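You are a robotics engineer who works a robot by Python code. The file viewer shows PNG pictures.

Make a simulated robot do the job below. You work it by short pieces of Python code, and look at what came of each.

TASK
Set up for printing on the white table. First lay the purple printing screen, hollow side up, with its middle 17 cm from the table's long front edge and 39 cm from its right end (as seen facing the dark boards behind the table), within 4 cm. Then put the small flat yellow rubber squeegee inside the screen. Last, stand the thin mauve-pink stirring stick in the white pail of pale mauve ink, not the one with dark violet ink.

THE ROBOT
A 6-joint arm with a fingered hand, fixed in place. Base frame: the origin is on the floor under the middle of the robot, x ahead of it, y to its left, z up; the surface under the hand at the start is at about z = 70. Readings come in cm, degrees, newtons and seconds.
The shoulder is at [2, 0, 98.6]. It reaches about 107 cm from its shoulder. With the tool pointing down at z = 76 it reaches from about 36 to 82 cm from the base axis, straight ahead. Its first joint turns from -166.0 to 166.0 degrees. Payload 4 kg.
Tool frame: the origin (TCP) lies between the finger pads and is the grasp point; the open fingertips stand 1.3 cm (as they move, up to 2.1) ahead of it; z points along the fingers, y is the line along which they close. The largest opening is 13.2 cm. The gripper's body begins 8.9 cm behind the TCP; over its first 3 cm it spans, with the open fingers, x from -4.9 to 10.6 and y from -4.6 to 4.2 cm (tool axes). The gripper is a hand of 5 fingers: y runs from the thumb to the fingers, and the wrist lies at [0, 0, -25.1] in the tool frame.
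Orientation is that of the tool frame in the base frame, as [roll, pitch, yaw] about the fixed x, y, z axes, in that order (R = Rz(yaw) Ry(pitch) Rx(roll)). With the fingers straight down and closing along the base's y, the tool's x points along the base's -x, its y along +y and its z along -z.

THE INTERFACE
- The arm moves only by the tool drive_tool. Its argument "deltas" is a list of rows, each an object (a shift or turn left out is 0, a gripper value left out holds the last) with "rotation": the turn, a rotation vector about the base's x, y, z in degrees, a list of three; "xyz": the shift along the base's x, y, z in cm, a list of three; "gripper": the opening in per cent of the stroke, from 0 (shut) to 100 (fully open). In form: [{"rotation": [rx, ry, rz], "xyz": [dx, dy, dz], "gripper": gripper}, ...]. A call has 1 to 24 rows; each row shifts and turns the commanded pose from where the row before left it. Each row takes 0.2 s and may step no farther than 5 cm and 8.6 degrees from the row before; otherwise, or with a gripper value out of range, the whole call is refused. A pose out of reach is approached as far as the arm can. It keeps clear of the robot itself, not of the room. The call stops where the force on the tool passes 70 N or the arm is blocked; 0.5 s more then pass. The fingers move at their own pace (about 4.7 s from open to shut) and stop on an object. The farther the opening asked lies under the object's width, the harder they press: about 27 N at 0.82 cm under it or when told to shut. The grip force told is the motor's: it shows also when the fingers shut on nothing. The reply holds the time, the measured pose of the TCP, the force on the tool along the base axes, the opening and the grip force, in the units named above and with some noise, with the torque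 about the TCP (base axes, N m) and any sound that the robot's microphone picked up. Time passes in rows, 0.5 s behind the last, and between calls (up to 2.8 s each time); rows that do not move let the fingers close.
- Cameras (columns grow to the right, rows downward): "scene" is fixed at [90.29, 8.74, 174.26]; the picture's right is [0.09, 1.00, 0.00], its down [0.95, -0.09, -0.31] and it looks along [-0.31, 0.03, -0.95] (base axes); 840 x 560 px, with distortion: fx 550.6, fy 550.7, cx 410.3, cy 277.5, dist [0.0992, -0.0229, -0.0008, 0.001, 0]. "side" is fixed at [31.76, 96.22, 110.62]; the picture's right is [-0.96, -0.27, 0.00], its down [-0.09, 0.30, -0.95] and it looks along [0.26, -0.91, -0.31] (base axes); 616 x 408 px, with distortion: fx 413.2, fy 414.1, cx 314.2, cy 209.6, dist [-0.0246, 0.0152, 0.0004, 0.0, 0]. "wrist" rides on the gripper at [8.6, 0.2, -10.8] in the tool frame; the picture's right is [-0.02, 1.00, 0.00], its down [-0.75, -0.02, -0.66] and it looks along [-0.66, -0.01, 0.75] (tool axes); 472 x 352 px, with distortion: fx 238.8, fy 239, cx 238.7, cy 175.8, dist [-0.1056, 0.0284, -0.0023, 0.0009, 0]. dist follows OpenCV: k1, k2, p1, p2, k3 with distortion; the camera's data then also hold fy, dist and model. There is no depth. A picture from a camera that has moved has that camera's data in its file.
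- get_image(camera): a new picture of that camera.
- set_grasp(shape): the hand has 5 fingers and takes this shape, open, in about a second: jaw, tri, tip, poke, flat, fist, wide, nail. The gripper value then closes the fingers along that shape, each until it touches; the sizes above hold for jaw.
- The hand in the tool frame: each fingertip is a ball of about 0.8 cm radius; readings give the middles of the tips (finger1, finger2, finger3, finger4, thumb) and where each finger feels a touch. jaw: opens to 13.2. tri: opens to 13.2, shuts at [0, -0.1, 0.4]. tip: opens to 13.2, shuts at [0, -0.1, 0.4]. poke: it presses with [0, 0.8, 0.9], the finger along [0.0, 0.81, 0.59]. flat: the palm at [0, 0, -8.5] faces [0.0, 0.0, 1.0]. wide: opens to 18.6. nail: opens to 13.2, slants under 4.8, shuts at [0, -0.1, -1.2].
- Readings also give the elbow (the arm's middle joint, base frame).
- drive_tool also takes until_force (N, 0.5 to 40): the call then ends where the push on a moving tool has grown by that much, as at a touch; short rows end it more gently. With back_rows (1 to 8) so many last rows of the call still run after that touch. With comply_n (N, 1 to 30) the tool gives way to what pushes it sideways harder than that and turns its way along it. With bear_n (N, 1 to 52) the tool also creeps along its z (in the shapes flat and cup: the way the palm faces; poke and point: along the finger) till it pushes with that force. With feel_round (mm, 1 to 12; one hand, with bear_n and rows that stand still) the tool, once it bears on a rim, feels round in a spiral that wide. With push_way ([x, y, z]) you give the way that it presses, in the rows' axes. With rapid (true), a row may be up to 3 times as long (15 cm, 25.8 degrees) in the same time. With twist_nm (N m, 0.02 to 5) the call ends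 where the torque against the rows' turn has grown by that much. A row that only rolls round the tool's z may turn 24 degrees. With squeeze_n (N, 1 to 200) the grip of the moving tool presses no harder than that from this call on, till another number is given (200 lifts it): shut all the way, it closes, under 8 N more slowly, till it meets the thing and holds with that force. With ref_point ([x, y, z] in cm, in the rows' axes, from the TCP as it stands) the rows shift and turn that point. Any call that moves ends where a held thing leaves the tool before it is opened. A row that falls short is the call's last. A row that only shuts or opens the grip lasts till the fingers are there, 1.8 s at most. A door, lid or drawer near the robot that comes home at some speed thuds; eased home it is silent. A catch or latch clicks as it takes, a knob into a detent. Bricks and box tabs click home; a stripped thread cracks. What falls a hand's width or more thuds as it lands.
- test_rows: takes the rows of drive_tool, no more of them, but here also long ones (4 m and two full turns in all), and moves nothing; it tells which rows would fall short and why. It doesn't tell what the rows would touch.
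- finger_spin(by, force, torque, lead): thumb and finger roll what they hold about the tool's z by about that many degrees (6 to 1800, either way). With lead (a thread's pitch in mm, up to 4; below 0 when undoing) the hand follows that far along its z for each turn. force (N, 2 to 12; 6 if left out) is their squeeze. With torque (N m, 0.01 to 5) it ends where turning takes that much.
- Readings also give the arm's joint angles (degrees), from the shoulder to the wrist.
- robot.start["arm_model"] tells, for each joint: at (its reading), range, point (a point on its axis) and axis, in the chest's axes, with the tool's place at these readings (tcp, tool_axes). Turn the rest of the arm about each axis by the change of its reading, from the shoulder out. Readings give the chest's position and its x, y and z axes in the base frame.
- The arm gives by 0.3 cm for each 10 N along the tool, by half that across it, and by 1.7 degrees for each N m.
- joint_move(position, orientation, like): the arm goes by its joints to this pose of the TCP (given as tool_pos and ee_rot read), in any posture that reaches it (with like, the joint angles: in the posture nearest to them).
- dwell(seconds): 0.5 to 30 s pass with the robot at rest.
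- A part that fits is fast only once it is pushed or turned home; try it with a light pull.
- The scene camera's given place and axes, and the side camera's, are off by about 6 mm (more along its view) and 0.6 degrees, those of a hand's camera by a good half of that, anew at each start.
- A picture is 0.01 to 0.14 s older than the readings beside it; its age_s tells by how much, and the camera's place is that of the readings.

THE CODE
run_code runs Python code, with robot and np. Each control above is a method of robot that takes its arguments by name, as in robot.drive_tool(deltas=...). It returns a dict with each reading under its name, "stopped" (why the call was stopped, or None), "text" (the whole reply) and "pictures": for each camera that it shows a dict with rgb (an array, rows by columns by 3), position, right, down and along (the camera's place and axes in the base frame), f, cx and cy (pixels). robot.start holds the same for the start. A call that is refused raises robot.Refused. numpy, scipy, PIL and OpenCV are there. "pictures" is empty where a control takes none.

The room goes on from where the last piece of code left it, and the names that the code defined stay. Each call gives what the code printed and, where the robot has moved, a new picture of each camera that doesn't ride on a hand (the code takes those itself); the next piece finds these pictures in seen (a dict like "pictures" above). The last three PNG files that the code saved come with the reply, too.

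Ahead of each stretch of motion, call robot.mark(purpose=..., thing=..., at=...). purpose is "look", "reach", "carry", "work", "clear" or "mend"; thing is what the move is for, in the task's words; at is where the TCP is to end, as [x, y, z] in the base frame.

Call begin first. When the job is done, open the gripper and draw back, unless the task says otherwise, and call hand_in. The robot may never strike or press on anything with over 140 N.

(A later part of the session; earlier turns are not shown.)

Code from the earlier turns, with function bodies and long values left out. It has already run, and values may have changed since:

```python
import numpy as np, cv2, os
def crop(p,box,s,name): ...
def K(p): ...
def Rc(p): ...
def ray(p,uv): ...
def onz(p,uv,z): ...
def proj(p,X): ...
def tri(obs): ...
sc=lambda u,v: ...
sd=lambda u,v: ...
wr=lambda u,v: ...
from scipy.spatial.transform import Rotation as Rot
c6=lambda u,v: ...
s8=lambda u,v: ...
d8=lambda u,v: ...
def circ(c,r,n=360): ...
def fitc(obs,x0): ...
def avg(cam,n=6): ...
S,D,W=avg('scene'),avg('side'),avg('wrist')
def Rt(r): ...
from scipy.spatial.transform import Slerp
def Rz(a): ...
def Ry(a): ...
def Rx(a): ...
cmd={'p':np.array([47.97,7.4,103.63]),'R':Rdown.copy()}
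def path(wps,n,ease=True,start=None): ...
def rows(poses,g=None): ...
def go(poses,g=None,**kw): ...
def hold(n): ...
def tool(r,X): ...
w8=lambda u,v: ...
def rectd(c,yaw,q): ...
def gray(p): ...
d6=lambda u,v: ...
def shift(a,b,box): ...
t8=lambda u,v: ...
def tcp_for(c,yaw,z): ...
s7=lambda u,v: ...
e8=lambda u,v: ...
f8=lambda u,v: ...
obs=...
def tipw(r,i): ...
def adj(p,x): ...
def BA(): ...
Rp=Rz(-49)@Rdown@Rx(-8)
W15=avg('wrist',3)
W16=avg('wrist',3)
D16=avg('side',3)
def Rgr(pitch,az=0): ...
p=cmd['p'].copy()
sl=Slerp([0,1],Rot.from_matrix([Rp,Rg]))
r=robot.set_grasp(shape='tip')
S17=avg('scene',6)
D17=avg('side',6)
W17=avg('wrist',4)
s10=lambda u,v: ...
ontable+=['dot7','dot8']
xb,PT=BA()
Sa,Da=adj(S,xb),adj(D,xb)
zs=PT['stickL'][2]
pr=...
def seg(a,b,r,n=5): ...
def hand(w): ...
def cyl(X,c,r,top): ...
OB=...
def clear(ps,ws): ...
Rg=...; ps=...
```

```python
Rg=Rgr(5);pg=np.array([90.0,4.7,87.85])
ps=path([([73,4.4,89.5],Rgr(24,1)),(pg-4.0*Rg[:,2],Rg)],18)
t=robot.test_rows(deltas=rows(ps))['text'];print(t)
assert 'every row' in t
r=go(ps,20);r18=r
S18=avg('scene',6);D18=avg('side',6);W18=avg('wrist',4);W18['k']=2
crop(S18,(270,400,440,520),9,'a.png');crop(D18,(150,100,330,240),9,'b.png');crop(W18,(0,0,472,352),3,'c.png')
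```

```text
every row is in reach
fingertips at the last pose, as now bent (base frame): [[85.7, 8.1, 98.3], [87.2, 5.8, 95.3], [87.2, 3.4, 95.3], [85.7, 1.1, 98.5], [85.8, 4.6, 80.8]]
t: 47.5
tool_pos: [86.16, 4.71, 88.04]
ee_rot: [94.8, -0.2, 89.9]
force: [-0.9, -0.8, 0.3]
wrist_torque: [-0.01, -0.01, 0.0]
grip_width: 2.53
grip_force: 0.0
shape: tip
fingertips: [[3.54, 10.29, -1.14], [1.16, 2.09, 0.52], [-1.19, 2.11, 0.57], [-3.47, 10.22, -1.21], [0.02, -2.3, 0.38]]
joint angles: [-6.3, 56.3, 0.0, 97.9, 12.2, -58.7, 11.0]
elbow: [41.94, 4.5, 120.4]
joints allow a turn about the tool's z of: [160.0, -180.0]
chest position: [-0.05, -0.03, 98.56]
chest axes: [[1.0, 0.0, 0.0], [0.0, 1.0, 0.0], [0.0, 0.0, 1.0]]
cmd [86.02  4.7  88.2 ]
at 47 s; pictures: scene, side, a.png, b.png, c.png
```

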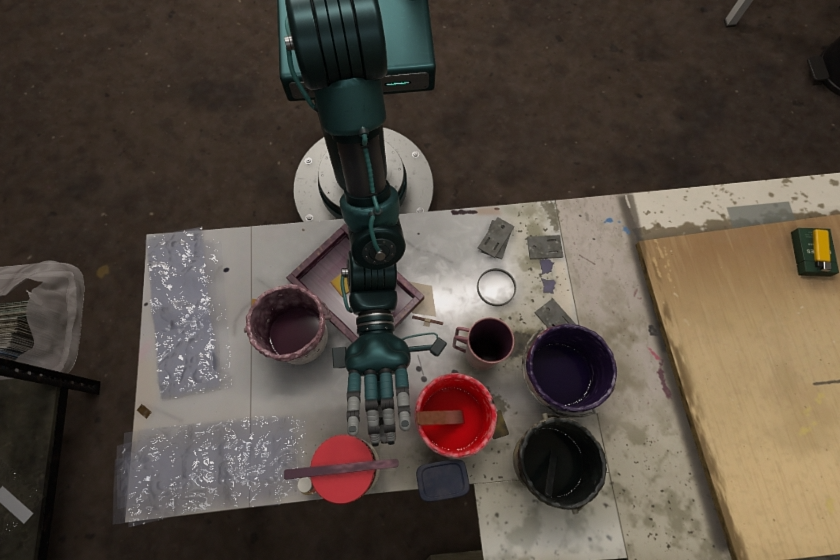

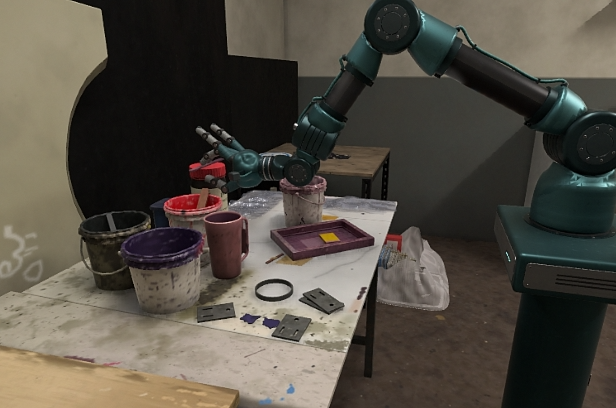

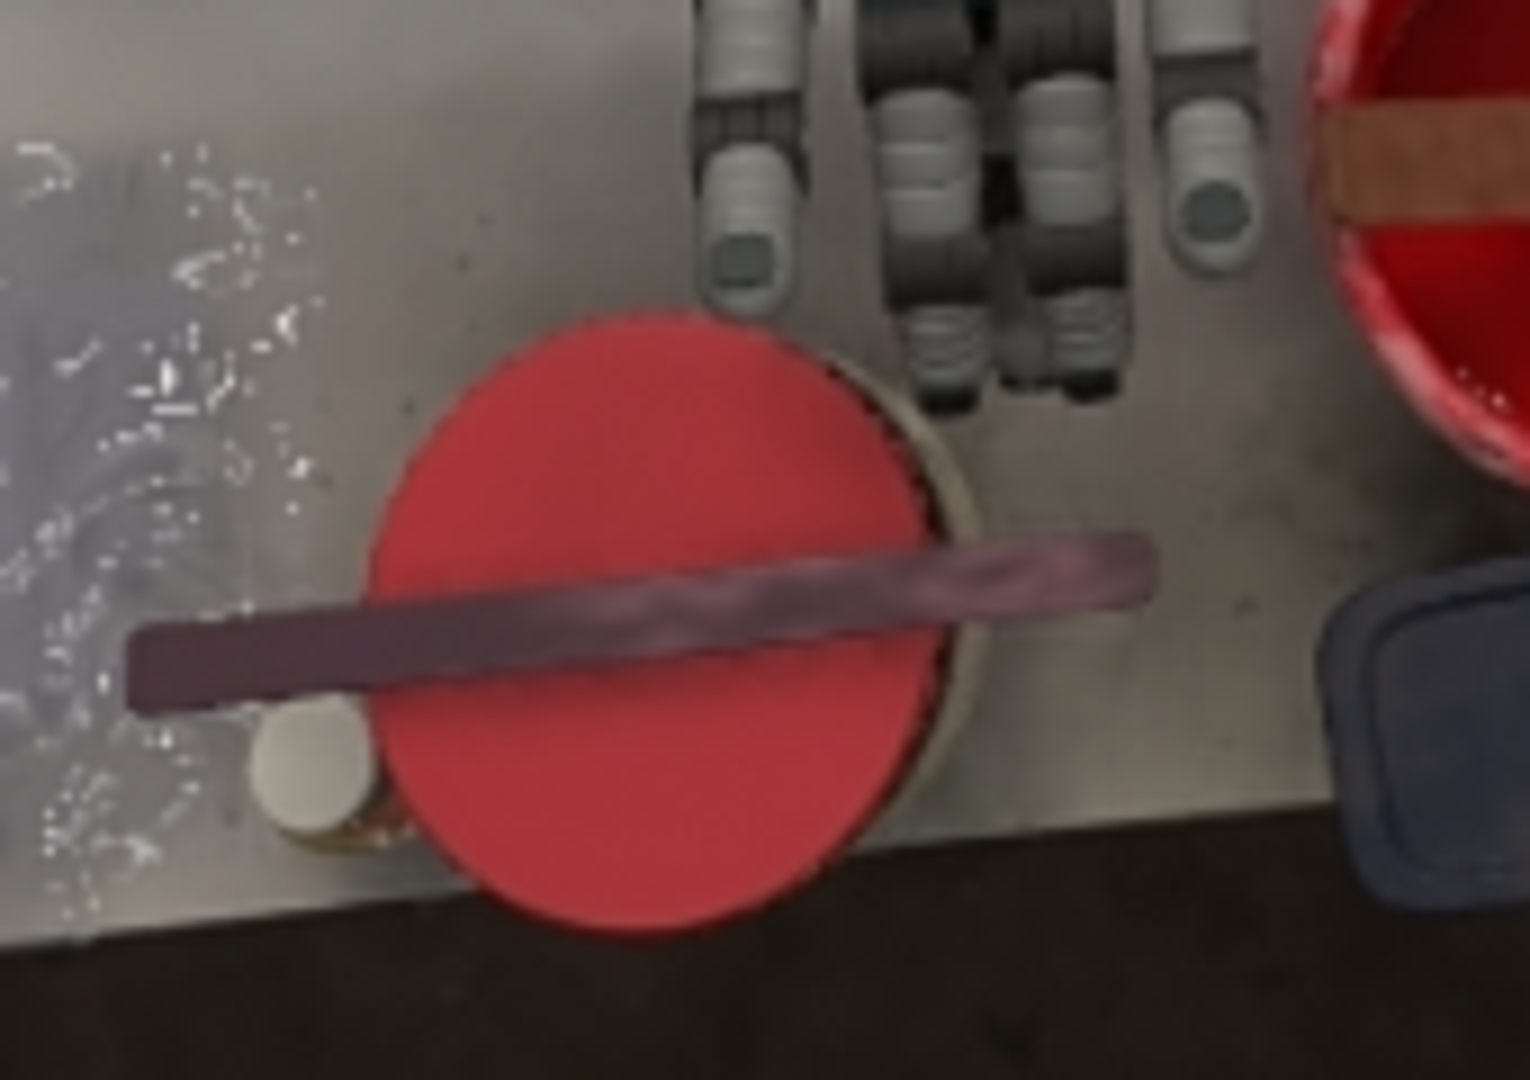

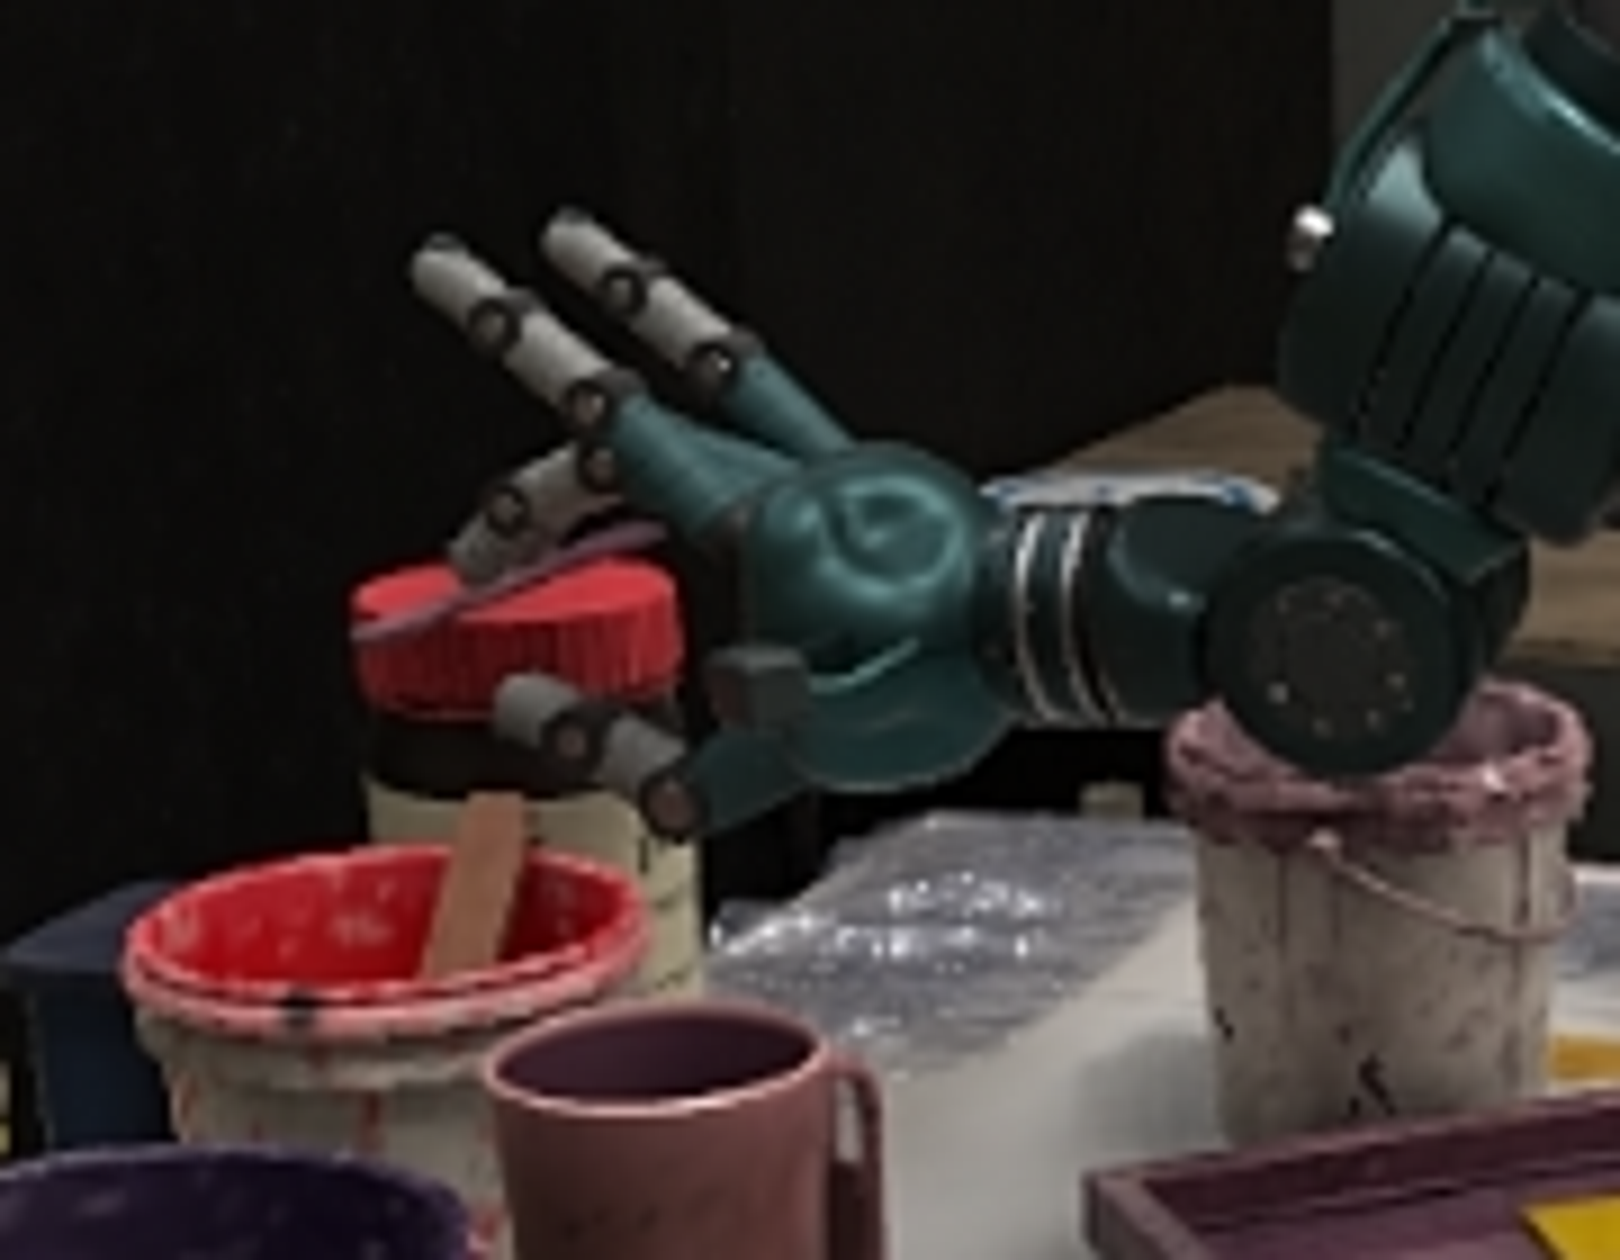

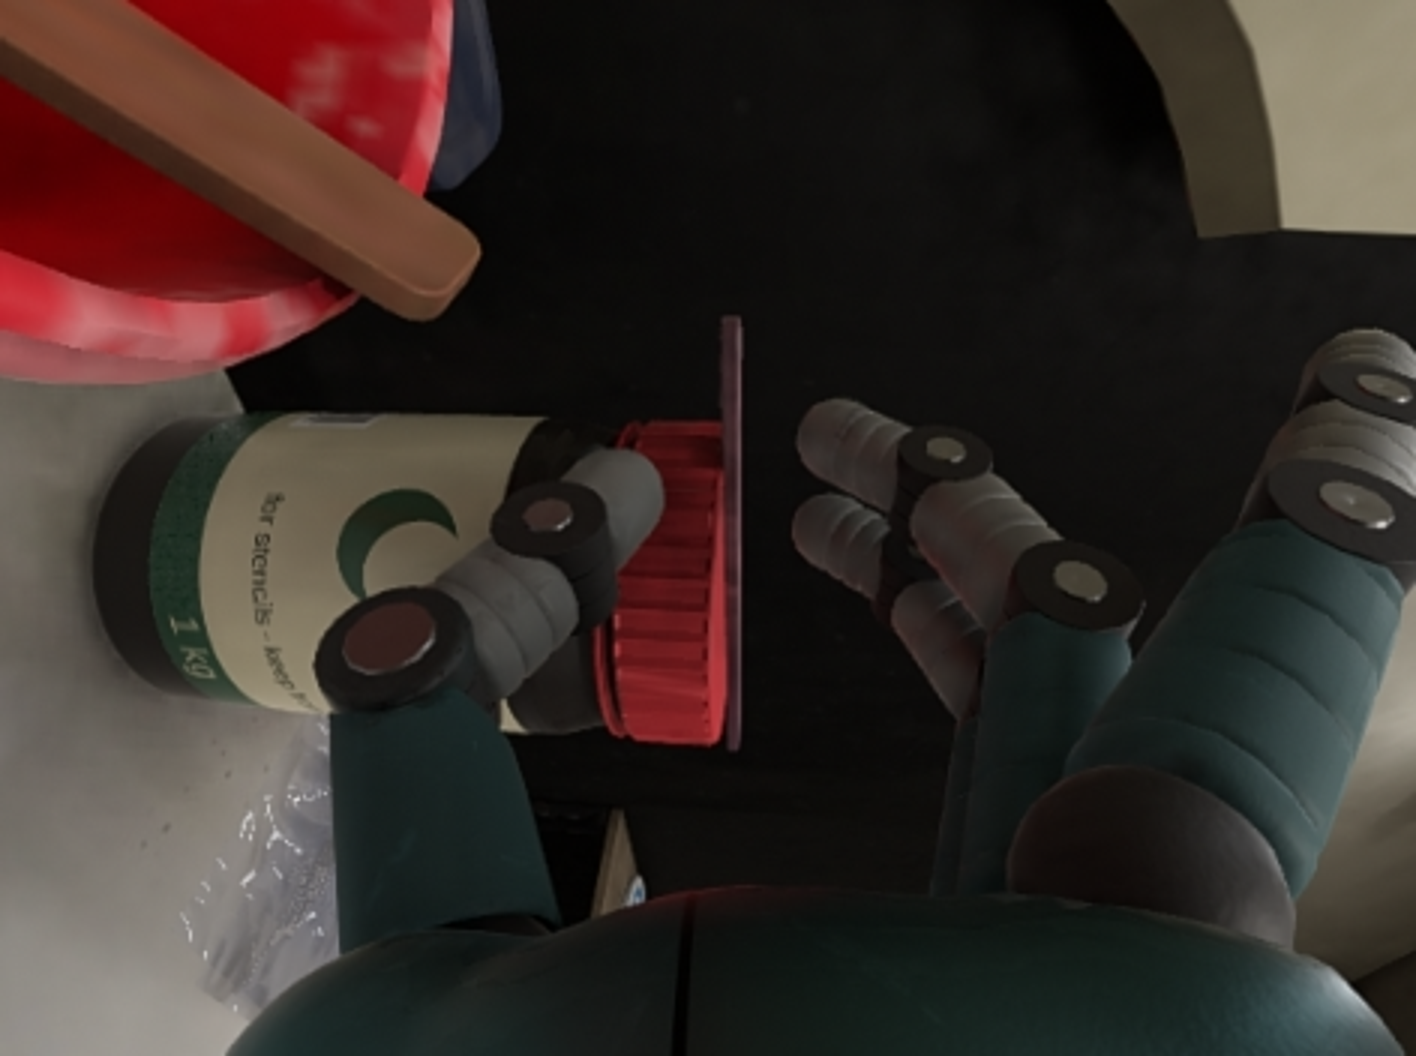

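```python
s9=lambda u,v:(270+(u+.5)/9-.5,400+(v+.5)/9-.5)
for i,a in [(0,(1214,225)),(1,(1089,343)),(2,(946,357)),(3,(747,270)),(4,(1025,335))]:
    T=tipw(r18,i);X=onz(Sa,s9(*a),T[2]);print(i,T,X,X-T)
Wa=adj(W18,xb)
print((proj(Wa,[tipw(r18,i) for i in range(5)])+.5)*3)
for a in [(731,317),(732,400),(733,750)]:
    o,d=ray(Wa,wr(*a));X=o+d*(90.4-o[0])/d[0];print(X,tool(r18,X))
print(tool(r18,[90.4,4.7,87.75]))
```

```text
0 [85.89  8.21 98.4 ] [85.78  8.09 98.4 ] [-0.12 -0.13  0.  ]
1 [86.86  5.86 90.08] [86.95  5.81 90.08] [ 0.09 -0.06  0.  ]
2 [86.9   3.51 90.09] [86.95  3.48 90.09] [ 0.04 -0.03  0.  ]
3 [85.8   1.2  98.31] [85.76  1.18 98.31] [-0.04 -0.03  0.  ]
4 [86.35  4.74 85.72] [86.56  4.56 85.72] [ 0.21 -0.18  0.  ]
[[1360.07  364.95]
 [ 836.53  433.9 ]
 [ 827.2   525.15]
 [1185.76  648.48]
 [ 613.75  488.73]]
[90.4   6.57 87.83] [1.87 0.14 4.24]
[90.4   4.41 87.84] [-0.3   0.15  4.24]
[ 90.4  -11.3   87.77] [-16.01   0.15   4.27]
[-0.    0.07  4.25]
at 47 s; pictures: none, as the robot has not moved
```

```python
p=cmd['p']+Rg@[0,0.17,3.72]
r=go(path([(p,Rg)],7),16);r19=r
S19=avg('scene',4);W19=avg('wrist',3)
crop(S19,(270,400,440,520),9,'a.png');crop(W19,(120,70,380,290),6,'c.png')
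print([tipw(r19,i) for i in (1,2,4)])
```

```text
t: 49.2
tool_pos: [89.75, 4.74, 87.81]
ee_rot: [94.8, -0.1, 89.9]
force: [-0.1, 0.5, 0.7]
wrist_torque: [0.01, 0.02, -0.02]
grip_width: 2.07
grip_force: 0.0
shape: tip
fingertips: [[3.52, 10.14, -1.17], [1.13, 1.95, 0.5], [-1.26, 1.69, 0.51], [-3.49, 10.32, -1.29], [-0.01, -1.97, 0.35]]
joint angles: [-5.5, 59.1, 0.0, 89.9, 9.5, -53.8, 8.2]
elbow: [42.96, 3.88, 118.34]
joints allow a turn about the tool's z of: [160.0, -180.0]
chest position: [-0.05, -0.03, 98.56]
chest axes: [[1.0, 0.0, 0.0], [0.0, 1.0, 0.0], [0.0, 0.0, 1.0]]
cmd [89.74  4.7  88.04]
[array([90.41,  5.87, 89.71]), array([90.4 ,  3.48, 89.45]), array([89.93,  4.73, 85.82])]
at 49 s; pictures: scene, side, a.png, c.png
```

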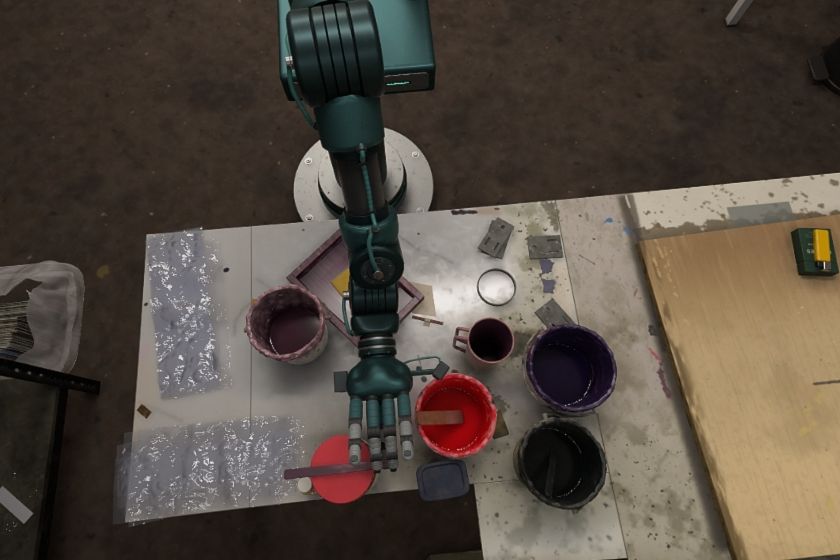

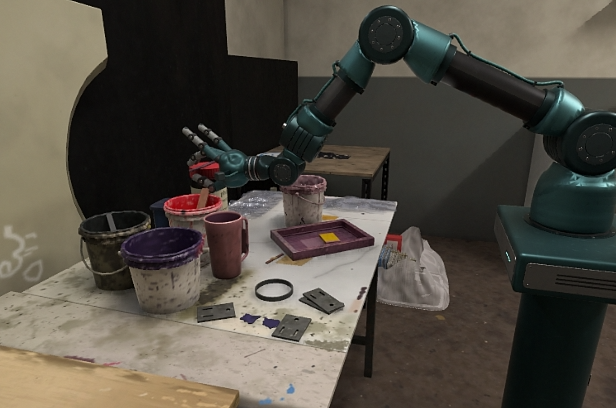

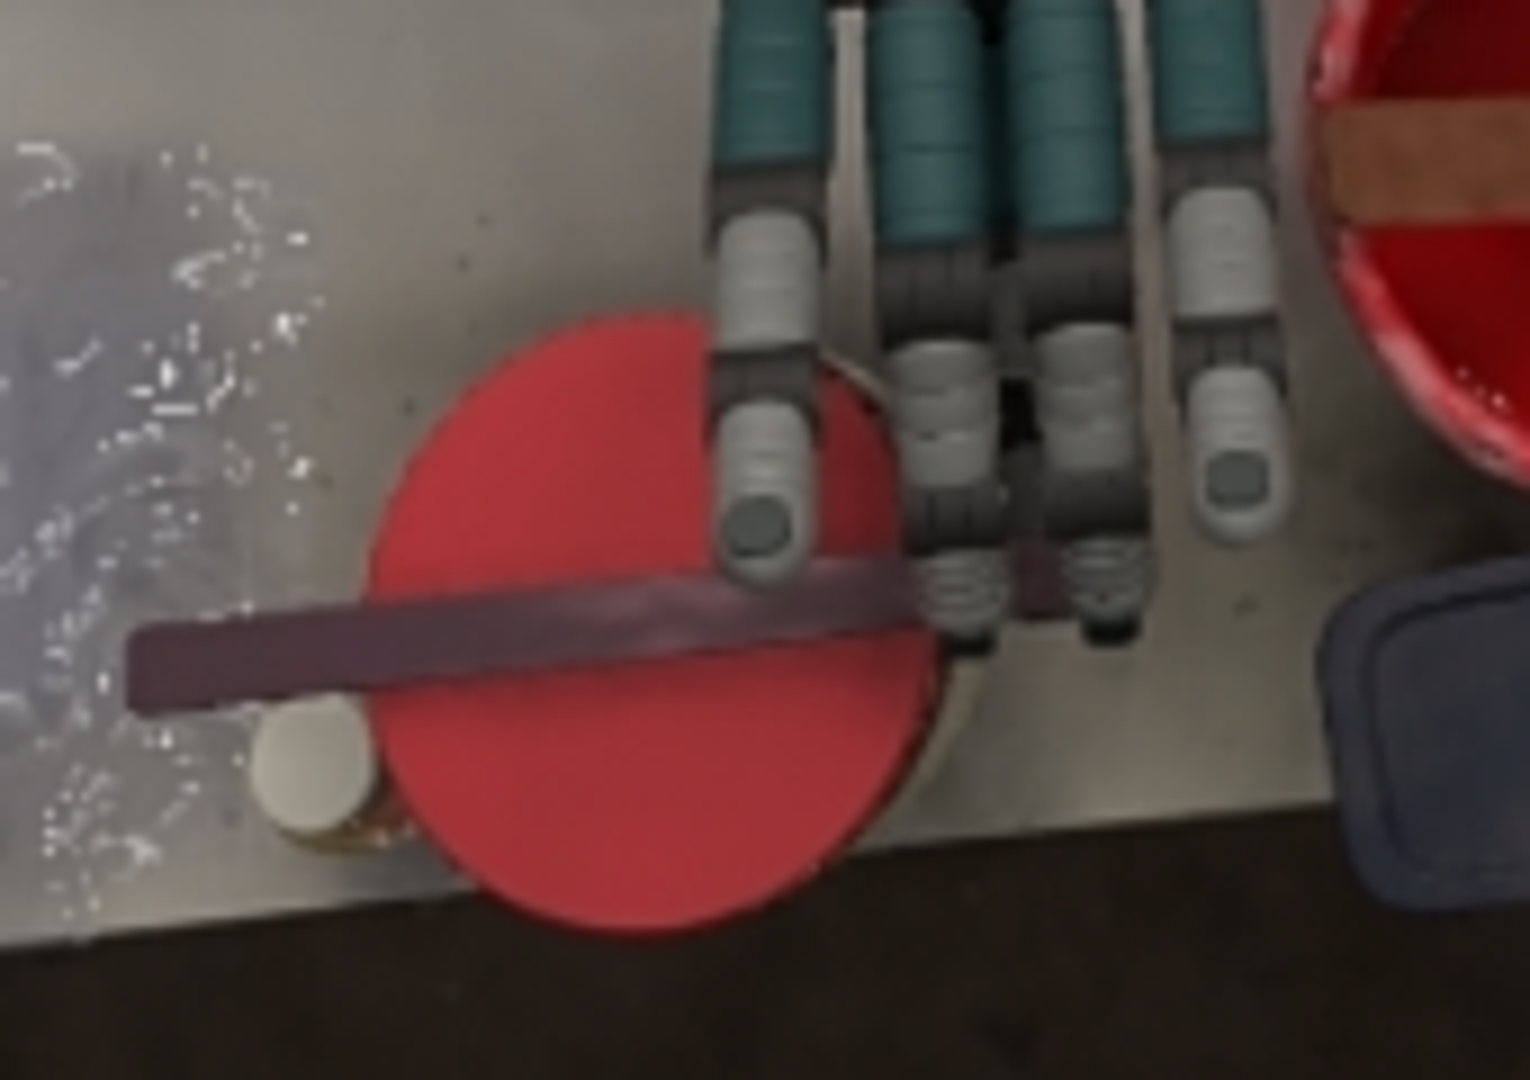

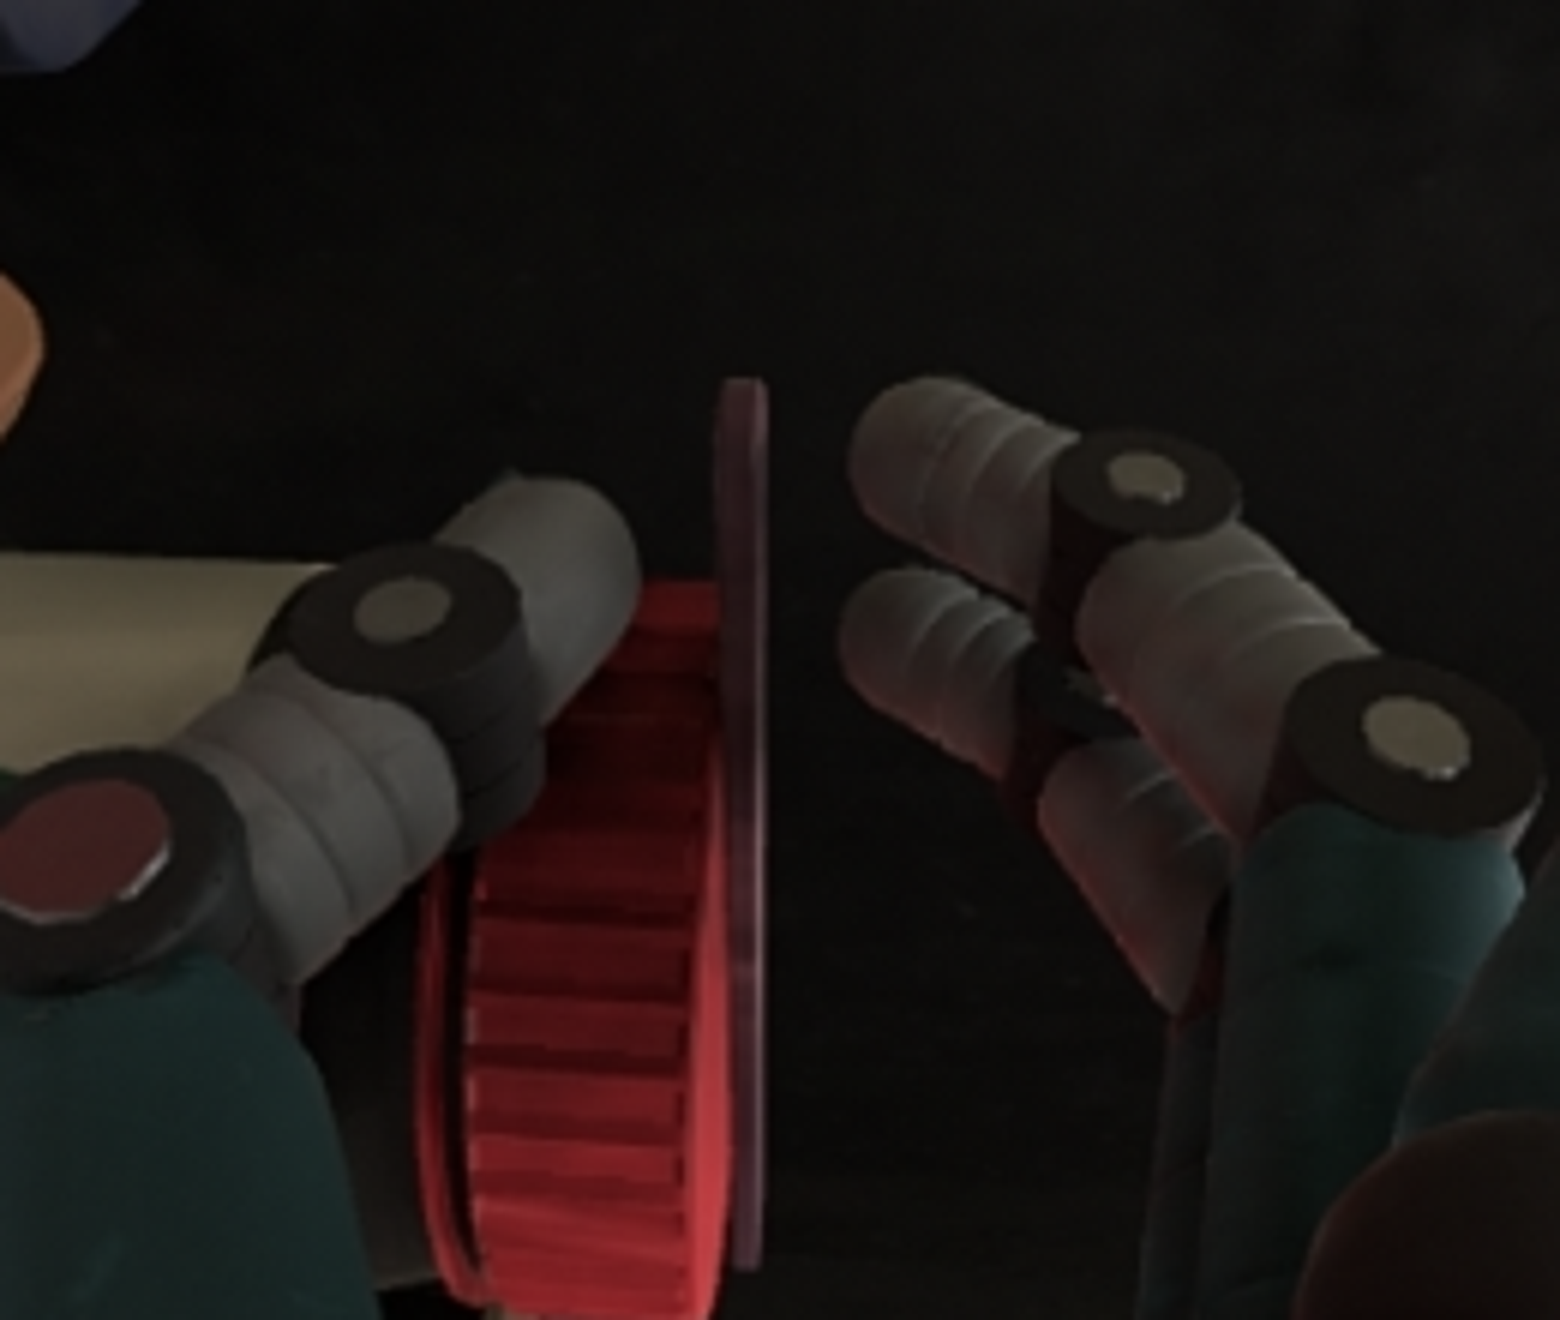

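```python
p=cmd['p']+[0.12,0,0]
r=go([(p,Rg)]*4,0,squeeze_n=6);r20=r
W20=avg('wrist',3);crop(W20,(120,70,380,290),5,'a.png')
S20=avg('scene',4);crop(S20,(270,400,440,520),8,'b.png')
print(r.get('touch'))
```

```text
t: 50.4
tool_pos: [89.94, 4.66, 87.84]
ee_rot: [94.8, -0.1, 89.9]
force: [-0.2, -0.5, 0.9]
mean force: [0.02, 0.11, 0.3]
wrist_torque: [0.03, 0.01, 0.01]
grip_width: 0.0
grip_force: 6.4
shape: tip
fingertips: [[3.46, 10.1, -1.18], [1.14, 0.67, 0.58], [-1.24, 0.84, 0.62], [-3.54, 10.23, -1.22], [0.01, -1.18, 0.29]]
touch: [-, [1.16, -0.03, 0.54], [-1.18, 0.18, 0.6], -, [0.09, -0.29, 0.29]]
joint angles: [-5.5, 59.1, 0.0, 89.7, 9.4, -53.7, 8.1]
elbow: [42.76, 3.78, 118.5]
joints allow a turn about the tool's z of: [160.0, -180.0]
chest position: [-0.05, -0.03, 98.56]
chest axes: [[1.0, 0.0, 0.0], [0.0, 1.0, 0.0], [0.0, 0.0, 1.0]]
cmd [89.86  4.7  88.04]
[None, [1.16, -0.03, 0.54], [-1.18, 0.18, 0.6], None, [0.09, -0.29, 0.29]]
at 50 s; pictures: scene, side, a.png, b.png
```

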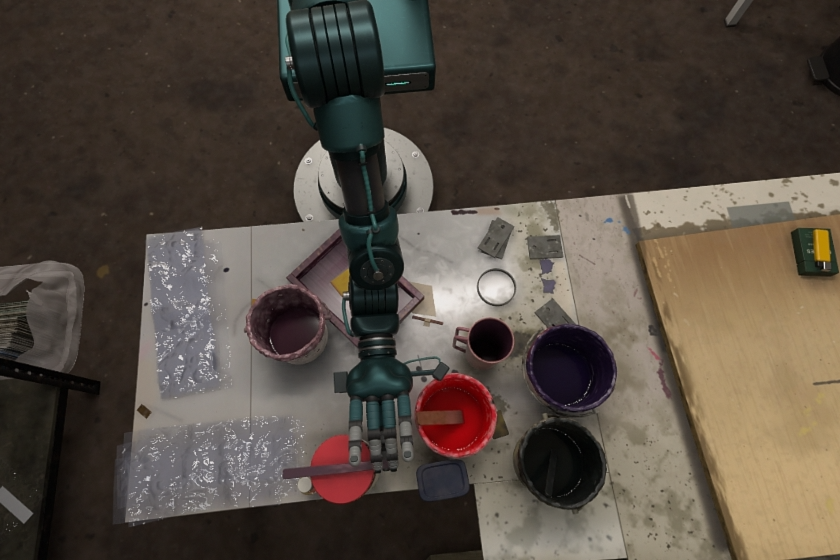

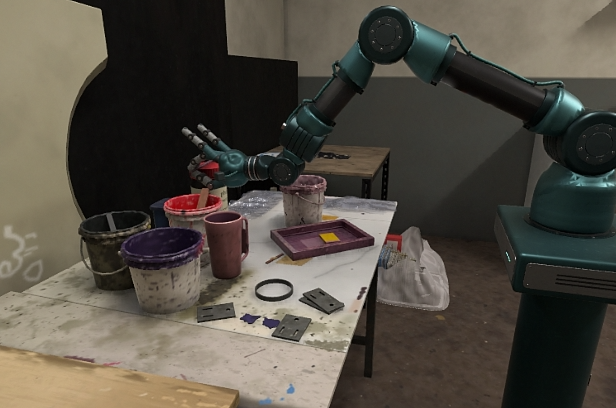

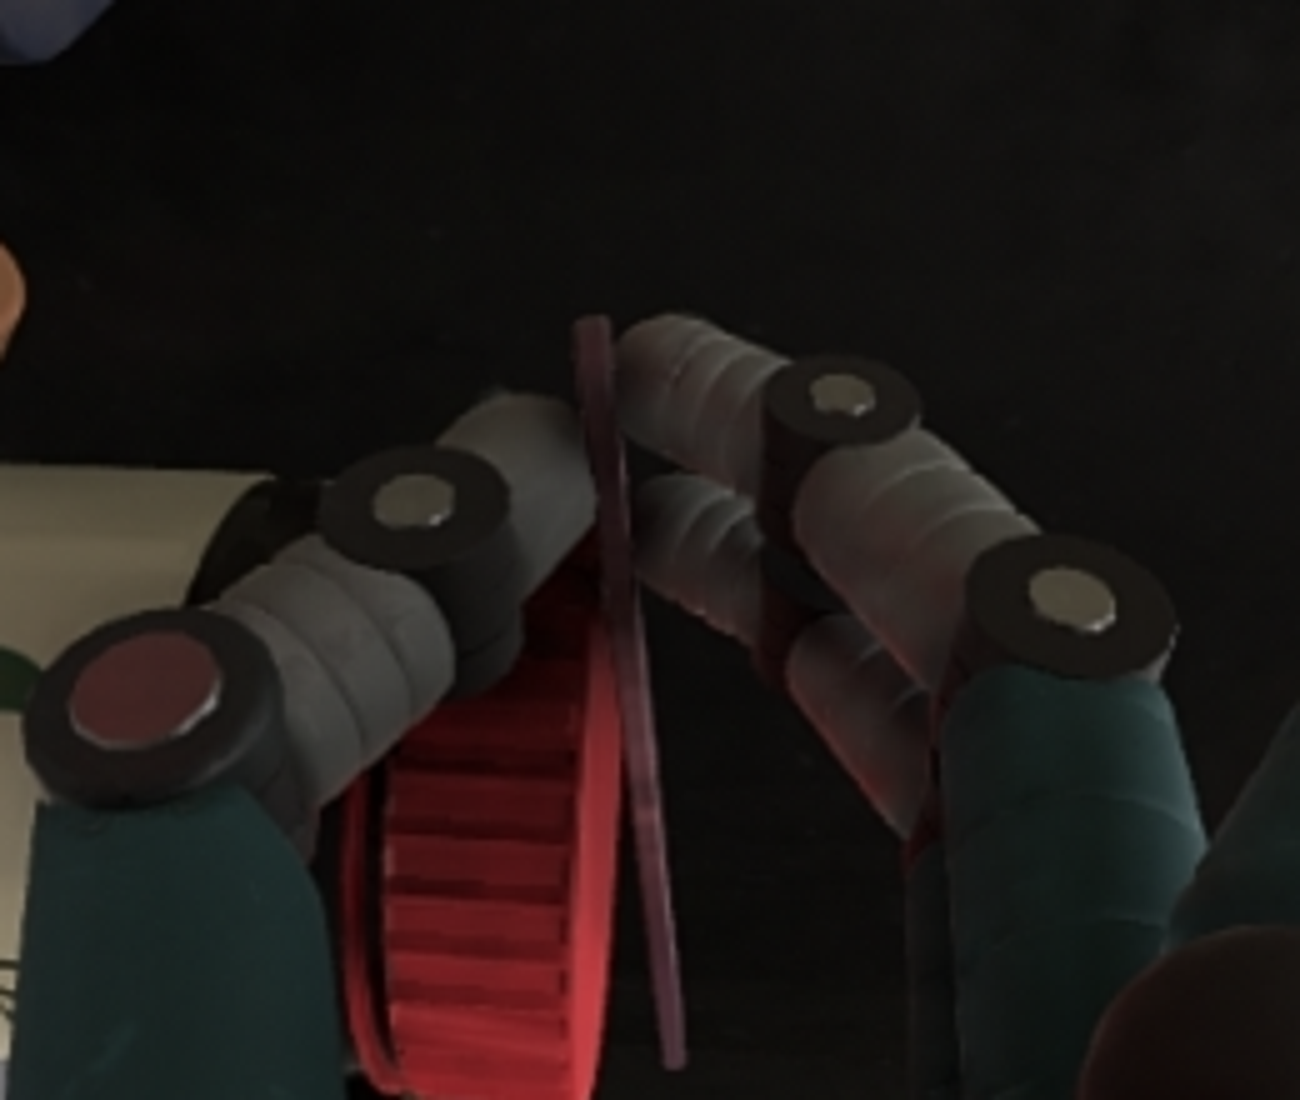

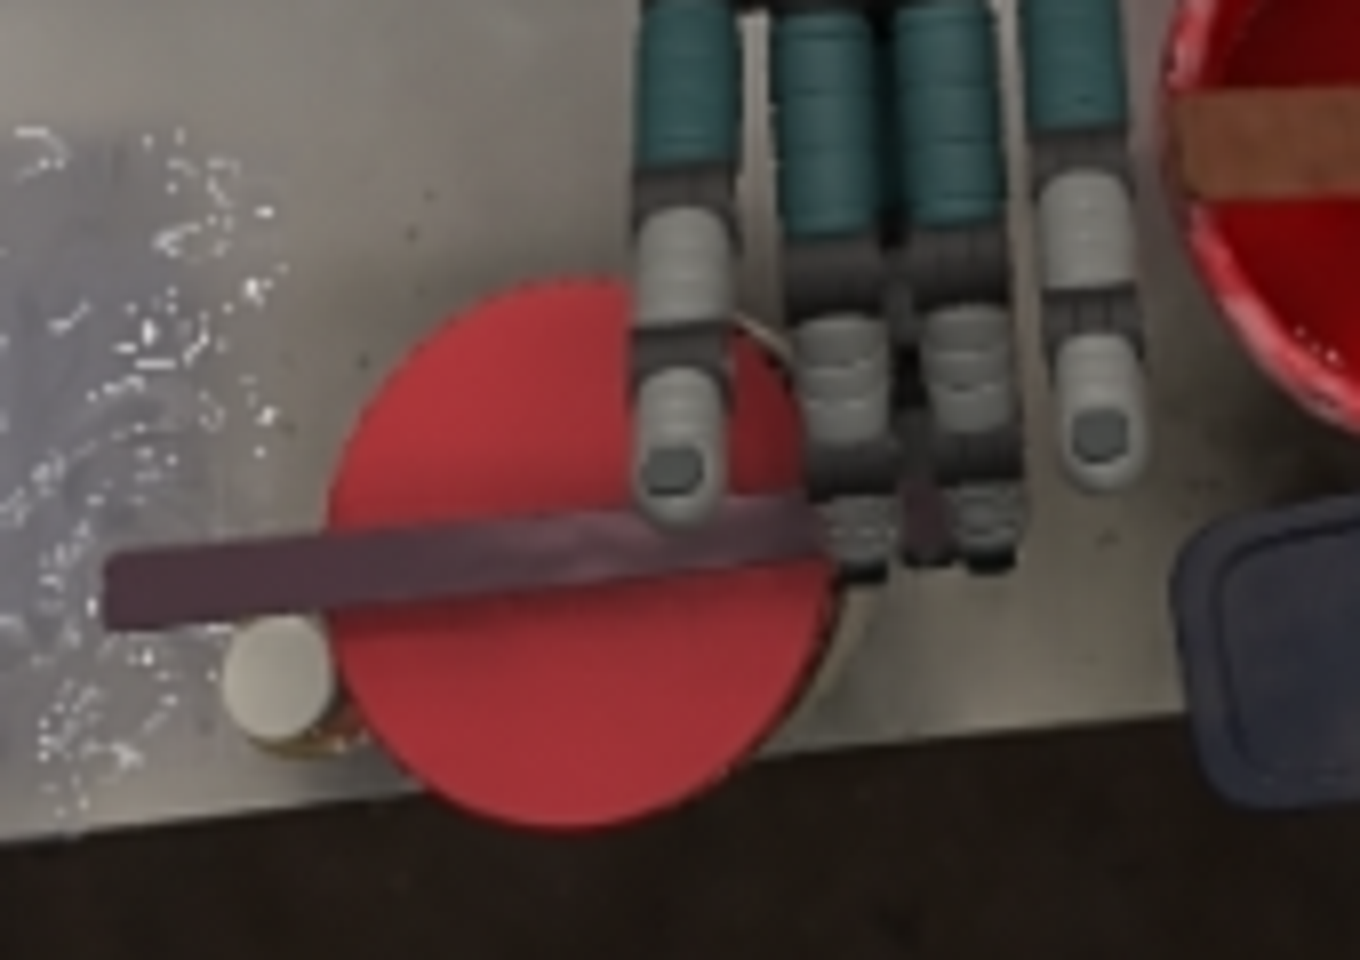

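```python
W20['k']=2
far=tri([(adj(W20,xb),(120+675/5-.5,70+1068/5-.5)),(Sa,(270+103/8-.5,400+592/8-.5))]);print(far,tool(r20,far[0]))
sF=np.array([-15.0,tool(r20,far[0])[1],0.45]);sN=np.array([1.9,-0.25,0.45])
pc=pr[0][:2]
def walld(X):
    rad=np.linalg.norm(X[:,:2]-pc,axis=1);z=np.clip(X[:,2],70,82.5)
    rw=4.95+(z-70)/12.5*1.2
    return np.hypot(rad-rw,X[:,2]-z)-np.where(z>80,0.5,0.25)
def Rf_(az,th,ro): return Rz(az)@Ry(th)@Rx(ro)@Rgr(0)
H0=np.vstack([hand(0.3),hand(2.0)])
res=[]
for th in (10,14,18,22,26):
  for ro in (70,76,82,88,94,100):
    R=Rf_(-10,th,ro);best=None
    d=R@(sN-sF);d/=np.linalg.norm(d);h=d[:2]/np.linalg.norm(d[:2])
    for f in np.arange(-2.5,3,0.25):
        foot=np.r_[pc+f*h,70.6];p=foot-R@sF
        X=p+H0[:,:3]@R.T;c=(walld(X)-H0[:,3]).min()
        gap=walld(foot+np.linspace(0,16.9,40)[:,None]*d).min()-0.6
        if gap>0.3 and (best is None or min(c,0.6)>=min(best[0],0.6)-0.01): best=(round(c,2),f,round(gap,2),round(np.degrees(np.arccos(d[2]))),round(np.degrees(np.arctan((5.4-f)/12.2))),p)
    print(th,ro,best)
```

```text
(array([ 90.1 , -10.26,  88.99]), [0.2, 0.2]) [-14.92   1.19   0.09]
10 70 (np.float64(-0.41), np.float64(-1.5), np.float64(0.4), 27, 29, array([68.25, -6.39, 84.16]))
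10 76 (np.float64(-0.32), np.float64(-0.25), np.float64(0.55), 21, 25, array([68.71, -6.76, 84.73]))
10 82 (np.float64(-0.35), np.float64(-2.5), np.float64(1.66), 16, 33, array([66.83, -9.76, 85.14]))
10 88 (np.float64(0.29), np.float64(-2.5), np.float64(1.66), 12, 33, array([ 66.17, -10.65,  85.4 ]))
10 94 (np.float64(0.54), np.float64(-2.5), np.float64(1.66), 10, 33, array([ 65.7 , -10.94,  85.5 ]))
10 100 (np.float64(-0.01), np.float64(0.0), np.float64(2.62), 11, 24, array([ 67.9 , -12.7 ,  85.43]))
14 70 (np.float64(-0.68), np.float64(-2.0), np.float64(0.43), 28, 31, array([68.72, -6.85, 83.99]))
14 76 (np.float64(-0.49), np.float64(-0.75), np.float64(0.53), 23, 27, array([69.29, -7.26, 84.55]))
14 82 (np.float64(-0.63), np.float64(-2.5), np.float64(1.66), 19, 33, array([67.57, -9.62, 84.96]))
14 88 (np.float64(-0.23), np.float64(-2.5), np.float64(1.66), 16, 33, array([ 67.06, -10.49,  85.21]))
14 94 (np.float64(0.16), np.float64(-2.5), np.float64(1.66), 14, 33, array([ 66.72, -11.06,  85.31]))
14 100 (np.float64(0.1), np.float64(-1.75), np.float64(2.41), 15, 30, array([ 67.41, -12.  ,  85.24]))
18 70 (np.float64(-0.96), np.float64(-2.5), np.float64(0.35), 30, 33, array([69.13, -7.23, 83.76]))
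18 76 (np.float64(-0.82), np.float64(-2.5), np.float64(1.5), 26, 33, array([68.8 , -8.43, 84.31]))
18 82 (np.float64(-0.85), np.float64(-2.5), np.float64(1.66), 22, 33, array([68.4 , -9.53, 84.71]))
18 88 (np.float64(-0.63), np.float64(-2.5), np.float64(1.66), 19, 33, array([ 68.  , -10.45,  84.96]))
18 94 (np.float64(-0.24), np.float64(-2.5), np.float64(1.66), 18, 33, array([ 67.73, -11.2 ,  85.05]))
18 100 (np.float64(0.03), np.float64(-2.5), np.float64(1.66), 19, 33, array([ 67.67, -11.95,  84.98]))
22 70 None
22 76 (np.float64(-0.96), np.float64(-2.5), np.float64(0.78), 29, 33, array([69.6, -8.4, 84. ]))
22 82 (np.float64(-1.05), np.float64(-2.5), np.float64(1.63), 25, 33, array([69.27, -9.5 , 84.39]))
22 88 (np.float64(-0.92), np.float64(-2.5), np.float64(1.66), 23, 33, array([ 68.95, -10.47,  84.63]))
22 94 (np.float64(-0.59), np.float64(-2.5), np.float64(1.66), 22, 33, array([ 68.71, -11.35,  84.72]))
22 100 (np.float64(-0.39), np.float64(-2.5), np.float64(1.66), 23, 33, array([ 68.6 , -12.23,  84.66]))
26 70 None
26 76 None
26 82 (np.float64(-1.09), np.float64(-2.5), np.float64(0.75), 29, 33, array([70.15, -9.5 , 84.  ]))
26 88 (np.float64(-1.08), np.float64(-2.5), np.float64(1.26), 27, 33, array([ 69.89, -10.53,  84.23]))
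26 94 (np.float64(-0.84), np.float64(-2.5), np.float64(1.46), 26, 33, array([ 69.67, -11.51,  84.32]))
26 100 (np.float64(-0.72), np.float64(-2.5), np.float64(1.35), 26, 33, array([ 69.52, -12.48,  84.26]))
at 50 s; pictures: none, as the robot has not moved
```

```python
sF[2]=0.3
for fz in (70.6,71.2):
  res=[]
  for th in (0,4,8,12,16):
    for ro in (70,76,82,88,94,100,106,112):
      R=Rf_(-10,th,ro);d=R@(sN-sF);d/=np.linalg.norm(d);h=d[:2]/np.linalg.norm(d[:2]);lean=np.degrees(np.arccos(d[2]))
      if lean<7: continue
      Hr=H0[:,:3]@R.T;best=None
      for fx in np.arange(-3.5,3.6,.5):
        for fy in np.arange(-3.5,3.6,.5):
          f=np.array([fx,fy]);foot=np.r_[pc+f,fz];p=foot-R@sF
          gap=walld(foot+np.linspace(0,16.9,30)[:,None]*d).min()-0.6
          if gap<0.4 or np.linalg.norm(f)>3.7: continue
          cc=walld(p+Hr)-H0[:,3];c=cc.min()
          t=-f@h+np.sqrt((f@h)**2+5.4**2-f@f);fl=np.degrees(np.arctan(t/12.2))
          s=min(c,0.9)-0.03*fl
          if best is None or s>best[0]: best=(round(float(s),2),th,ro,round(float(c),2),f,round(lean),round(fl),p,H0[cc.argmin(),:3])
      if best:res.append(best)
  for b in sorted(res,key=lambda b:-b[0])[:8]:print(fz,b)
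```

```text
70.6 (-0.17, 8, 88, 0.75, array([-1. , -2.5]), 11, 31, array([ 67.08, -12.04,  85.45]), array([-3.5 ,  5.45, -6.23]))
70.6 (-0.2, 12, 88, 0.83, array([-2.5, -2. ]), 14, 34, array([ 66.6 , -11.72,  85.28]), array([-1.25,  4.41, -2.58]))
70.6 (-0.22, 0, 82, 0.57, array([-3.5, -1. ]), 13, 26, array([62.8 , -8.65, 85.29]), array([-3.5,  8.6,  0. ]))
70.6 (-0.24, 8, 94, 0.22, array([ 0.5, -3.5]), 9, 16, array([ 68.32, -14.59,  85.54]), array([-1.25,  3.  , -0.73]))
70.6 (-0.24, 16, 88, 0.82, array([-3., -2.]), 18, 35, array([ 67.1 , -11.9 ,  85.05]), array([-1.25,  4.41, -2.58]))
70.6 (-0.26, 4, 88, 0.68, array([-0.5, -2.5]), 8, 31, array([ 66.56, -11.86,  85.53]), array([-1.25,  4.41, -2.58]))
70.6 (-0.29, 8, 82, 0.79, array([-2., -3.]), 15, 36, array([ 66.31, -11.  ,  85.19]), array([ 0.  , -4.71, -3.87]))
70.6 (-0.38, 12, 94, 0.48, array([-1.5, -1. ]), 13, 29, array([ 67.34, -12.27,  85.38]), array([-1.25,  4.41, -2.58]))
71.2 (0.29, 8, 94, 0.81, array([ 0. , -3.5]), 9, 18, array([ 67.82, -14.59,  86.14]), array([-1.25,  3.  , -0.73]))
71.2 (0.25, 8, 100, 0.65, array([ 0., -3.]), 10, 13, array([ 67.54, -15.64,  86.07]), array([-1.25,  1.78,  0.5 ]))
71.2 (0.18, 12, 94, 0.69, array([ 0.5, -3. ]), 13, 17, array([ 69.34, -14.27,  85.98]), array([-3.5 ,  4.5 , -7.25]))
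71.2 (0.11, 12, 88, 0.91, array([-0.5, -3.5]), 14, 26, array([ 68.6 , -13.22,  85.88]), array([ -2.5,  -2. , -11.2]))
71.2 (0.05, 0, 106, 0.48, array([-1.5, -2. ]), 11, 14, array([ 63.71, -15.81,  85.95]), array([-1.25,  1.78,  0.5 ]))
71.2 (0.03, 8, 88, 0.91, array([-0.5, -3. ]), 11, 29, array([ 67.58, -12.54,  86.05]), array([-3.5 ,  4.5 , -7.25]))
71.2 (0.02, 0, 82, 0.92, array([-3. , -1.5]), 13, 29, array([63.3 , -9.15, 85.89]), array([-3.5,  8.6,  0. ]))
71.2 (0.02, 16, 88, 0.92, array([-1.5, -3. ]), 18, 29, array([ 68.6 , -12.9 ,  85.65]), array([-1.25,  3.6 , -0.87]))
at 50 s; pictures: none, as the robot has not moved
```

```python
Rf=Rf_(-12.5,9,97)
pf=np.r_[pc+[0,-2.7],71.2]-Rf@sF;print(pf,(walld(pf+H0[:,:3]@Rf.T)-H0[:,3]).min())
pa=pf+[0,1.2,14.5];Ra=Rf_(-11.5,9,97)
ps=path([(cmd['p']+[-0.4,0,3],Rg),([80.5,0,97.5],Rf_(0,7,30)),(pa,Ra)],23)
ST=np.linspace(sN,sF,20)
print({k:round(min(cyl(p+ST@R.T,*o).min() for p,R in ps[3:]),2) for k,o in OB.items()},clear(ps,[0.3]*23),max(np.linalg.norm(a['rotation']) for a in rows(ps)))
t=robot.test_rows(deltas=rows(ps+[(pf,Rf)]))['text'];print(t)
assert 'every row' in t
robot.mark(purpose='carry',thing='mauve-pink stirring stick',at=[float(a) for a in pf])
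r=go(ps,0);r21=r
S21=avg('scene',4);D21=avg('side',4);W21=avg('wrist',4);W21['k']=2
crop(S21,(180,230,380,390),7,'a.png');crop(D21,(240,80,420,250),8,'b.png');crop(W21,(0,0,472,352),3,'c.png')
```

```text
[ 67.89 -14.69  86.1 ] 0.629704324612022
{'pail': np.float64(2.56), 'mug': np.float64(22.03), 'mugh': np.float64(22.09), 'red': np.float64(10.48), 'redstick': np.float64(9.1), 'lid': np.float64(5.02), 'jar': np.float64(9.42)} {'pail': 6.5, 'mug': 7.34, 'mugh': 7.22, 'red': 3.28, 'redstick': 3.17, 'lid': 0.57, 'jar': 1.78} 6.034169598707515
every row is in reach
fingertips at the last pose, as now bent (base frame): [[64.9, -24.8, 88.4], [68.5, -15.8, 86.9], [68.1, -15.5, 84.6], [64.0, -23.9, 81.5], [68.4, -13.8, 86.0]]
t: 55.4
tool_pos: [67.85, -13.43, 100.45]
ee_rot: [-144.1, -78.9, -48.2]
force: [-0.3, 0.5, -0.5]
wrist_torque: [0.02, 0.01, 0.0]
grip_width: 0.02
grip_force: 5.9
shape: tip
fingertips: [[3.49, 7.68, 0.32], [1.2, 0.67, 0.54], [-1.24, 0.84, 0.62], [-3.53, 7.69, 0.46], [0.01, -1.18, 0.29]]
touch: [-, [1.05, 0.14, 0.43], [-1.25, 0.16, 0.46], -, [-0.07, -0.25, 0.29]]
joint angles: [11.4, 29.3, 0.0, 129.5, 0.6, -59.9, 97.2]
elbow: [27.39, -5.26, 136.11]
joints allow a turn about the tool's z of: [70.0, -270.0]
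chest position: [-0.05, -0.03, 98.56]
chest axes: [[1.0, 0.0, 0.0], [0.0, 1.0, 0.0], [0.0, 0.0, 1.0]]
cmd [ 67.89 -13.49 100.6 ]
at 55 s; pictures: scene, side, a.png, b.png, c.png
```

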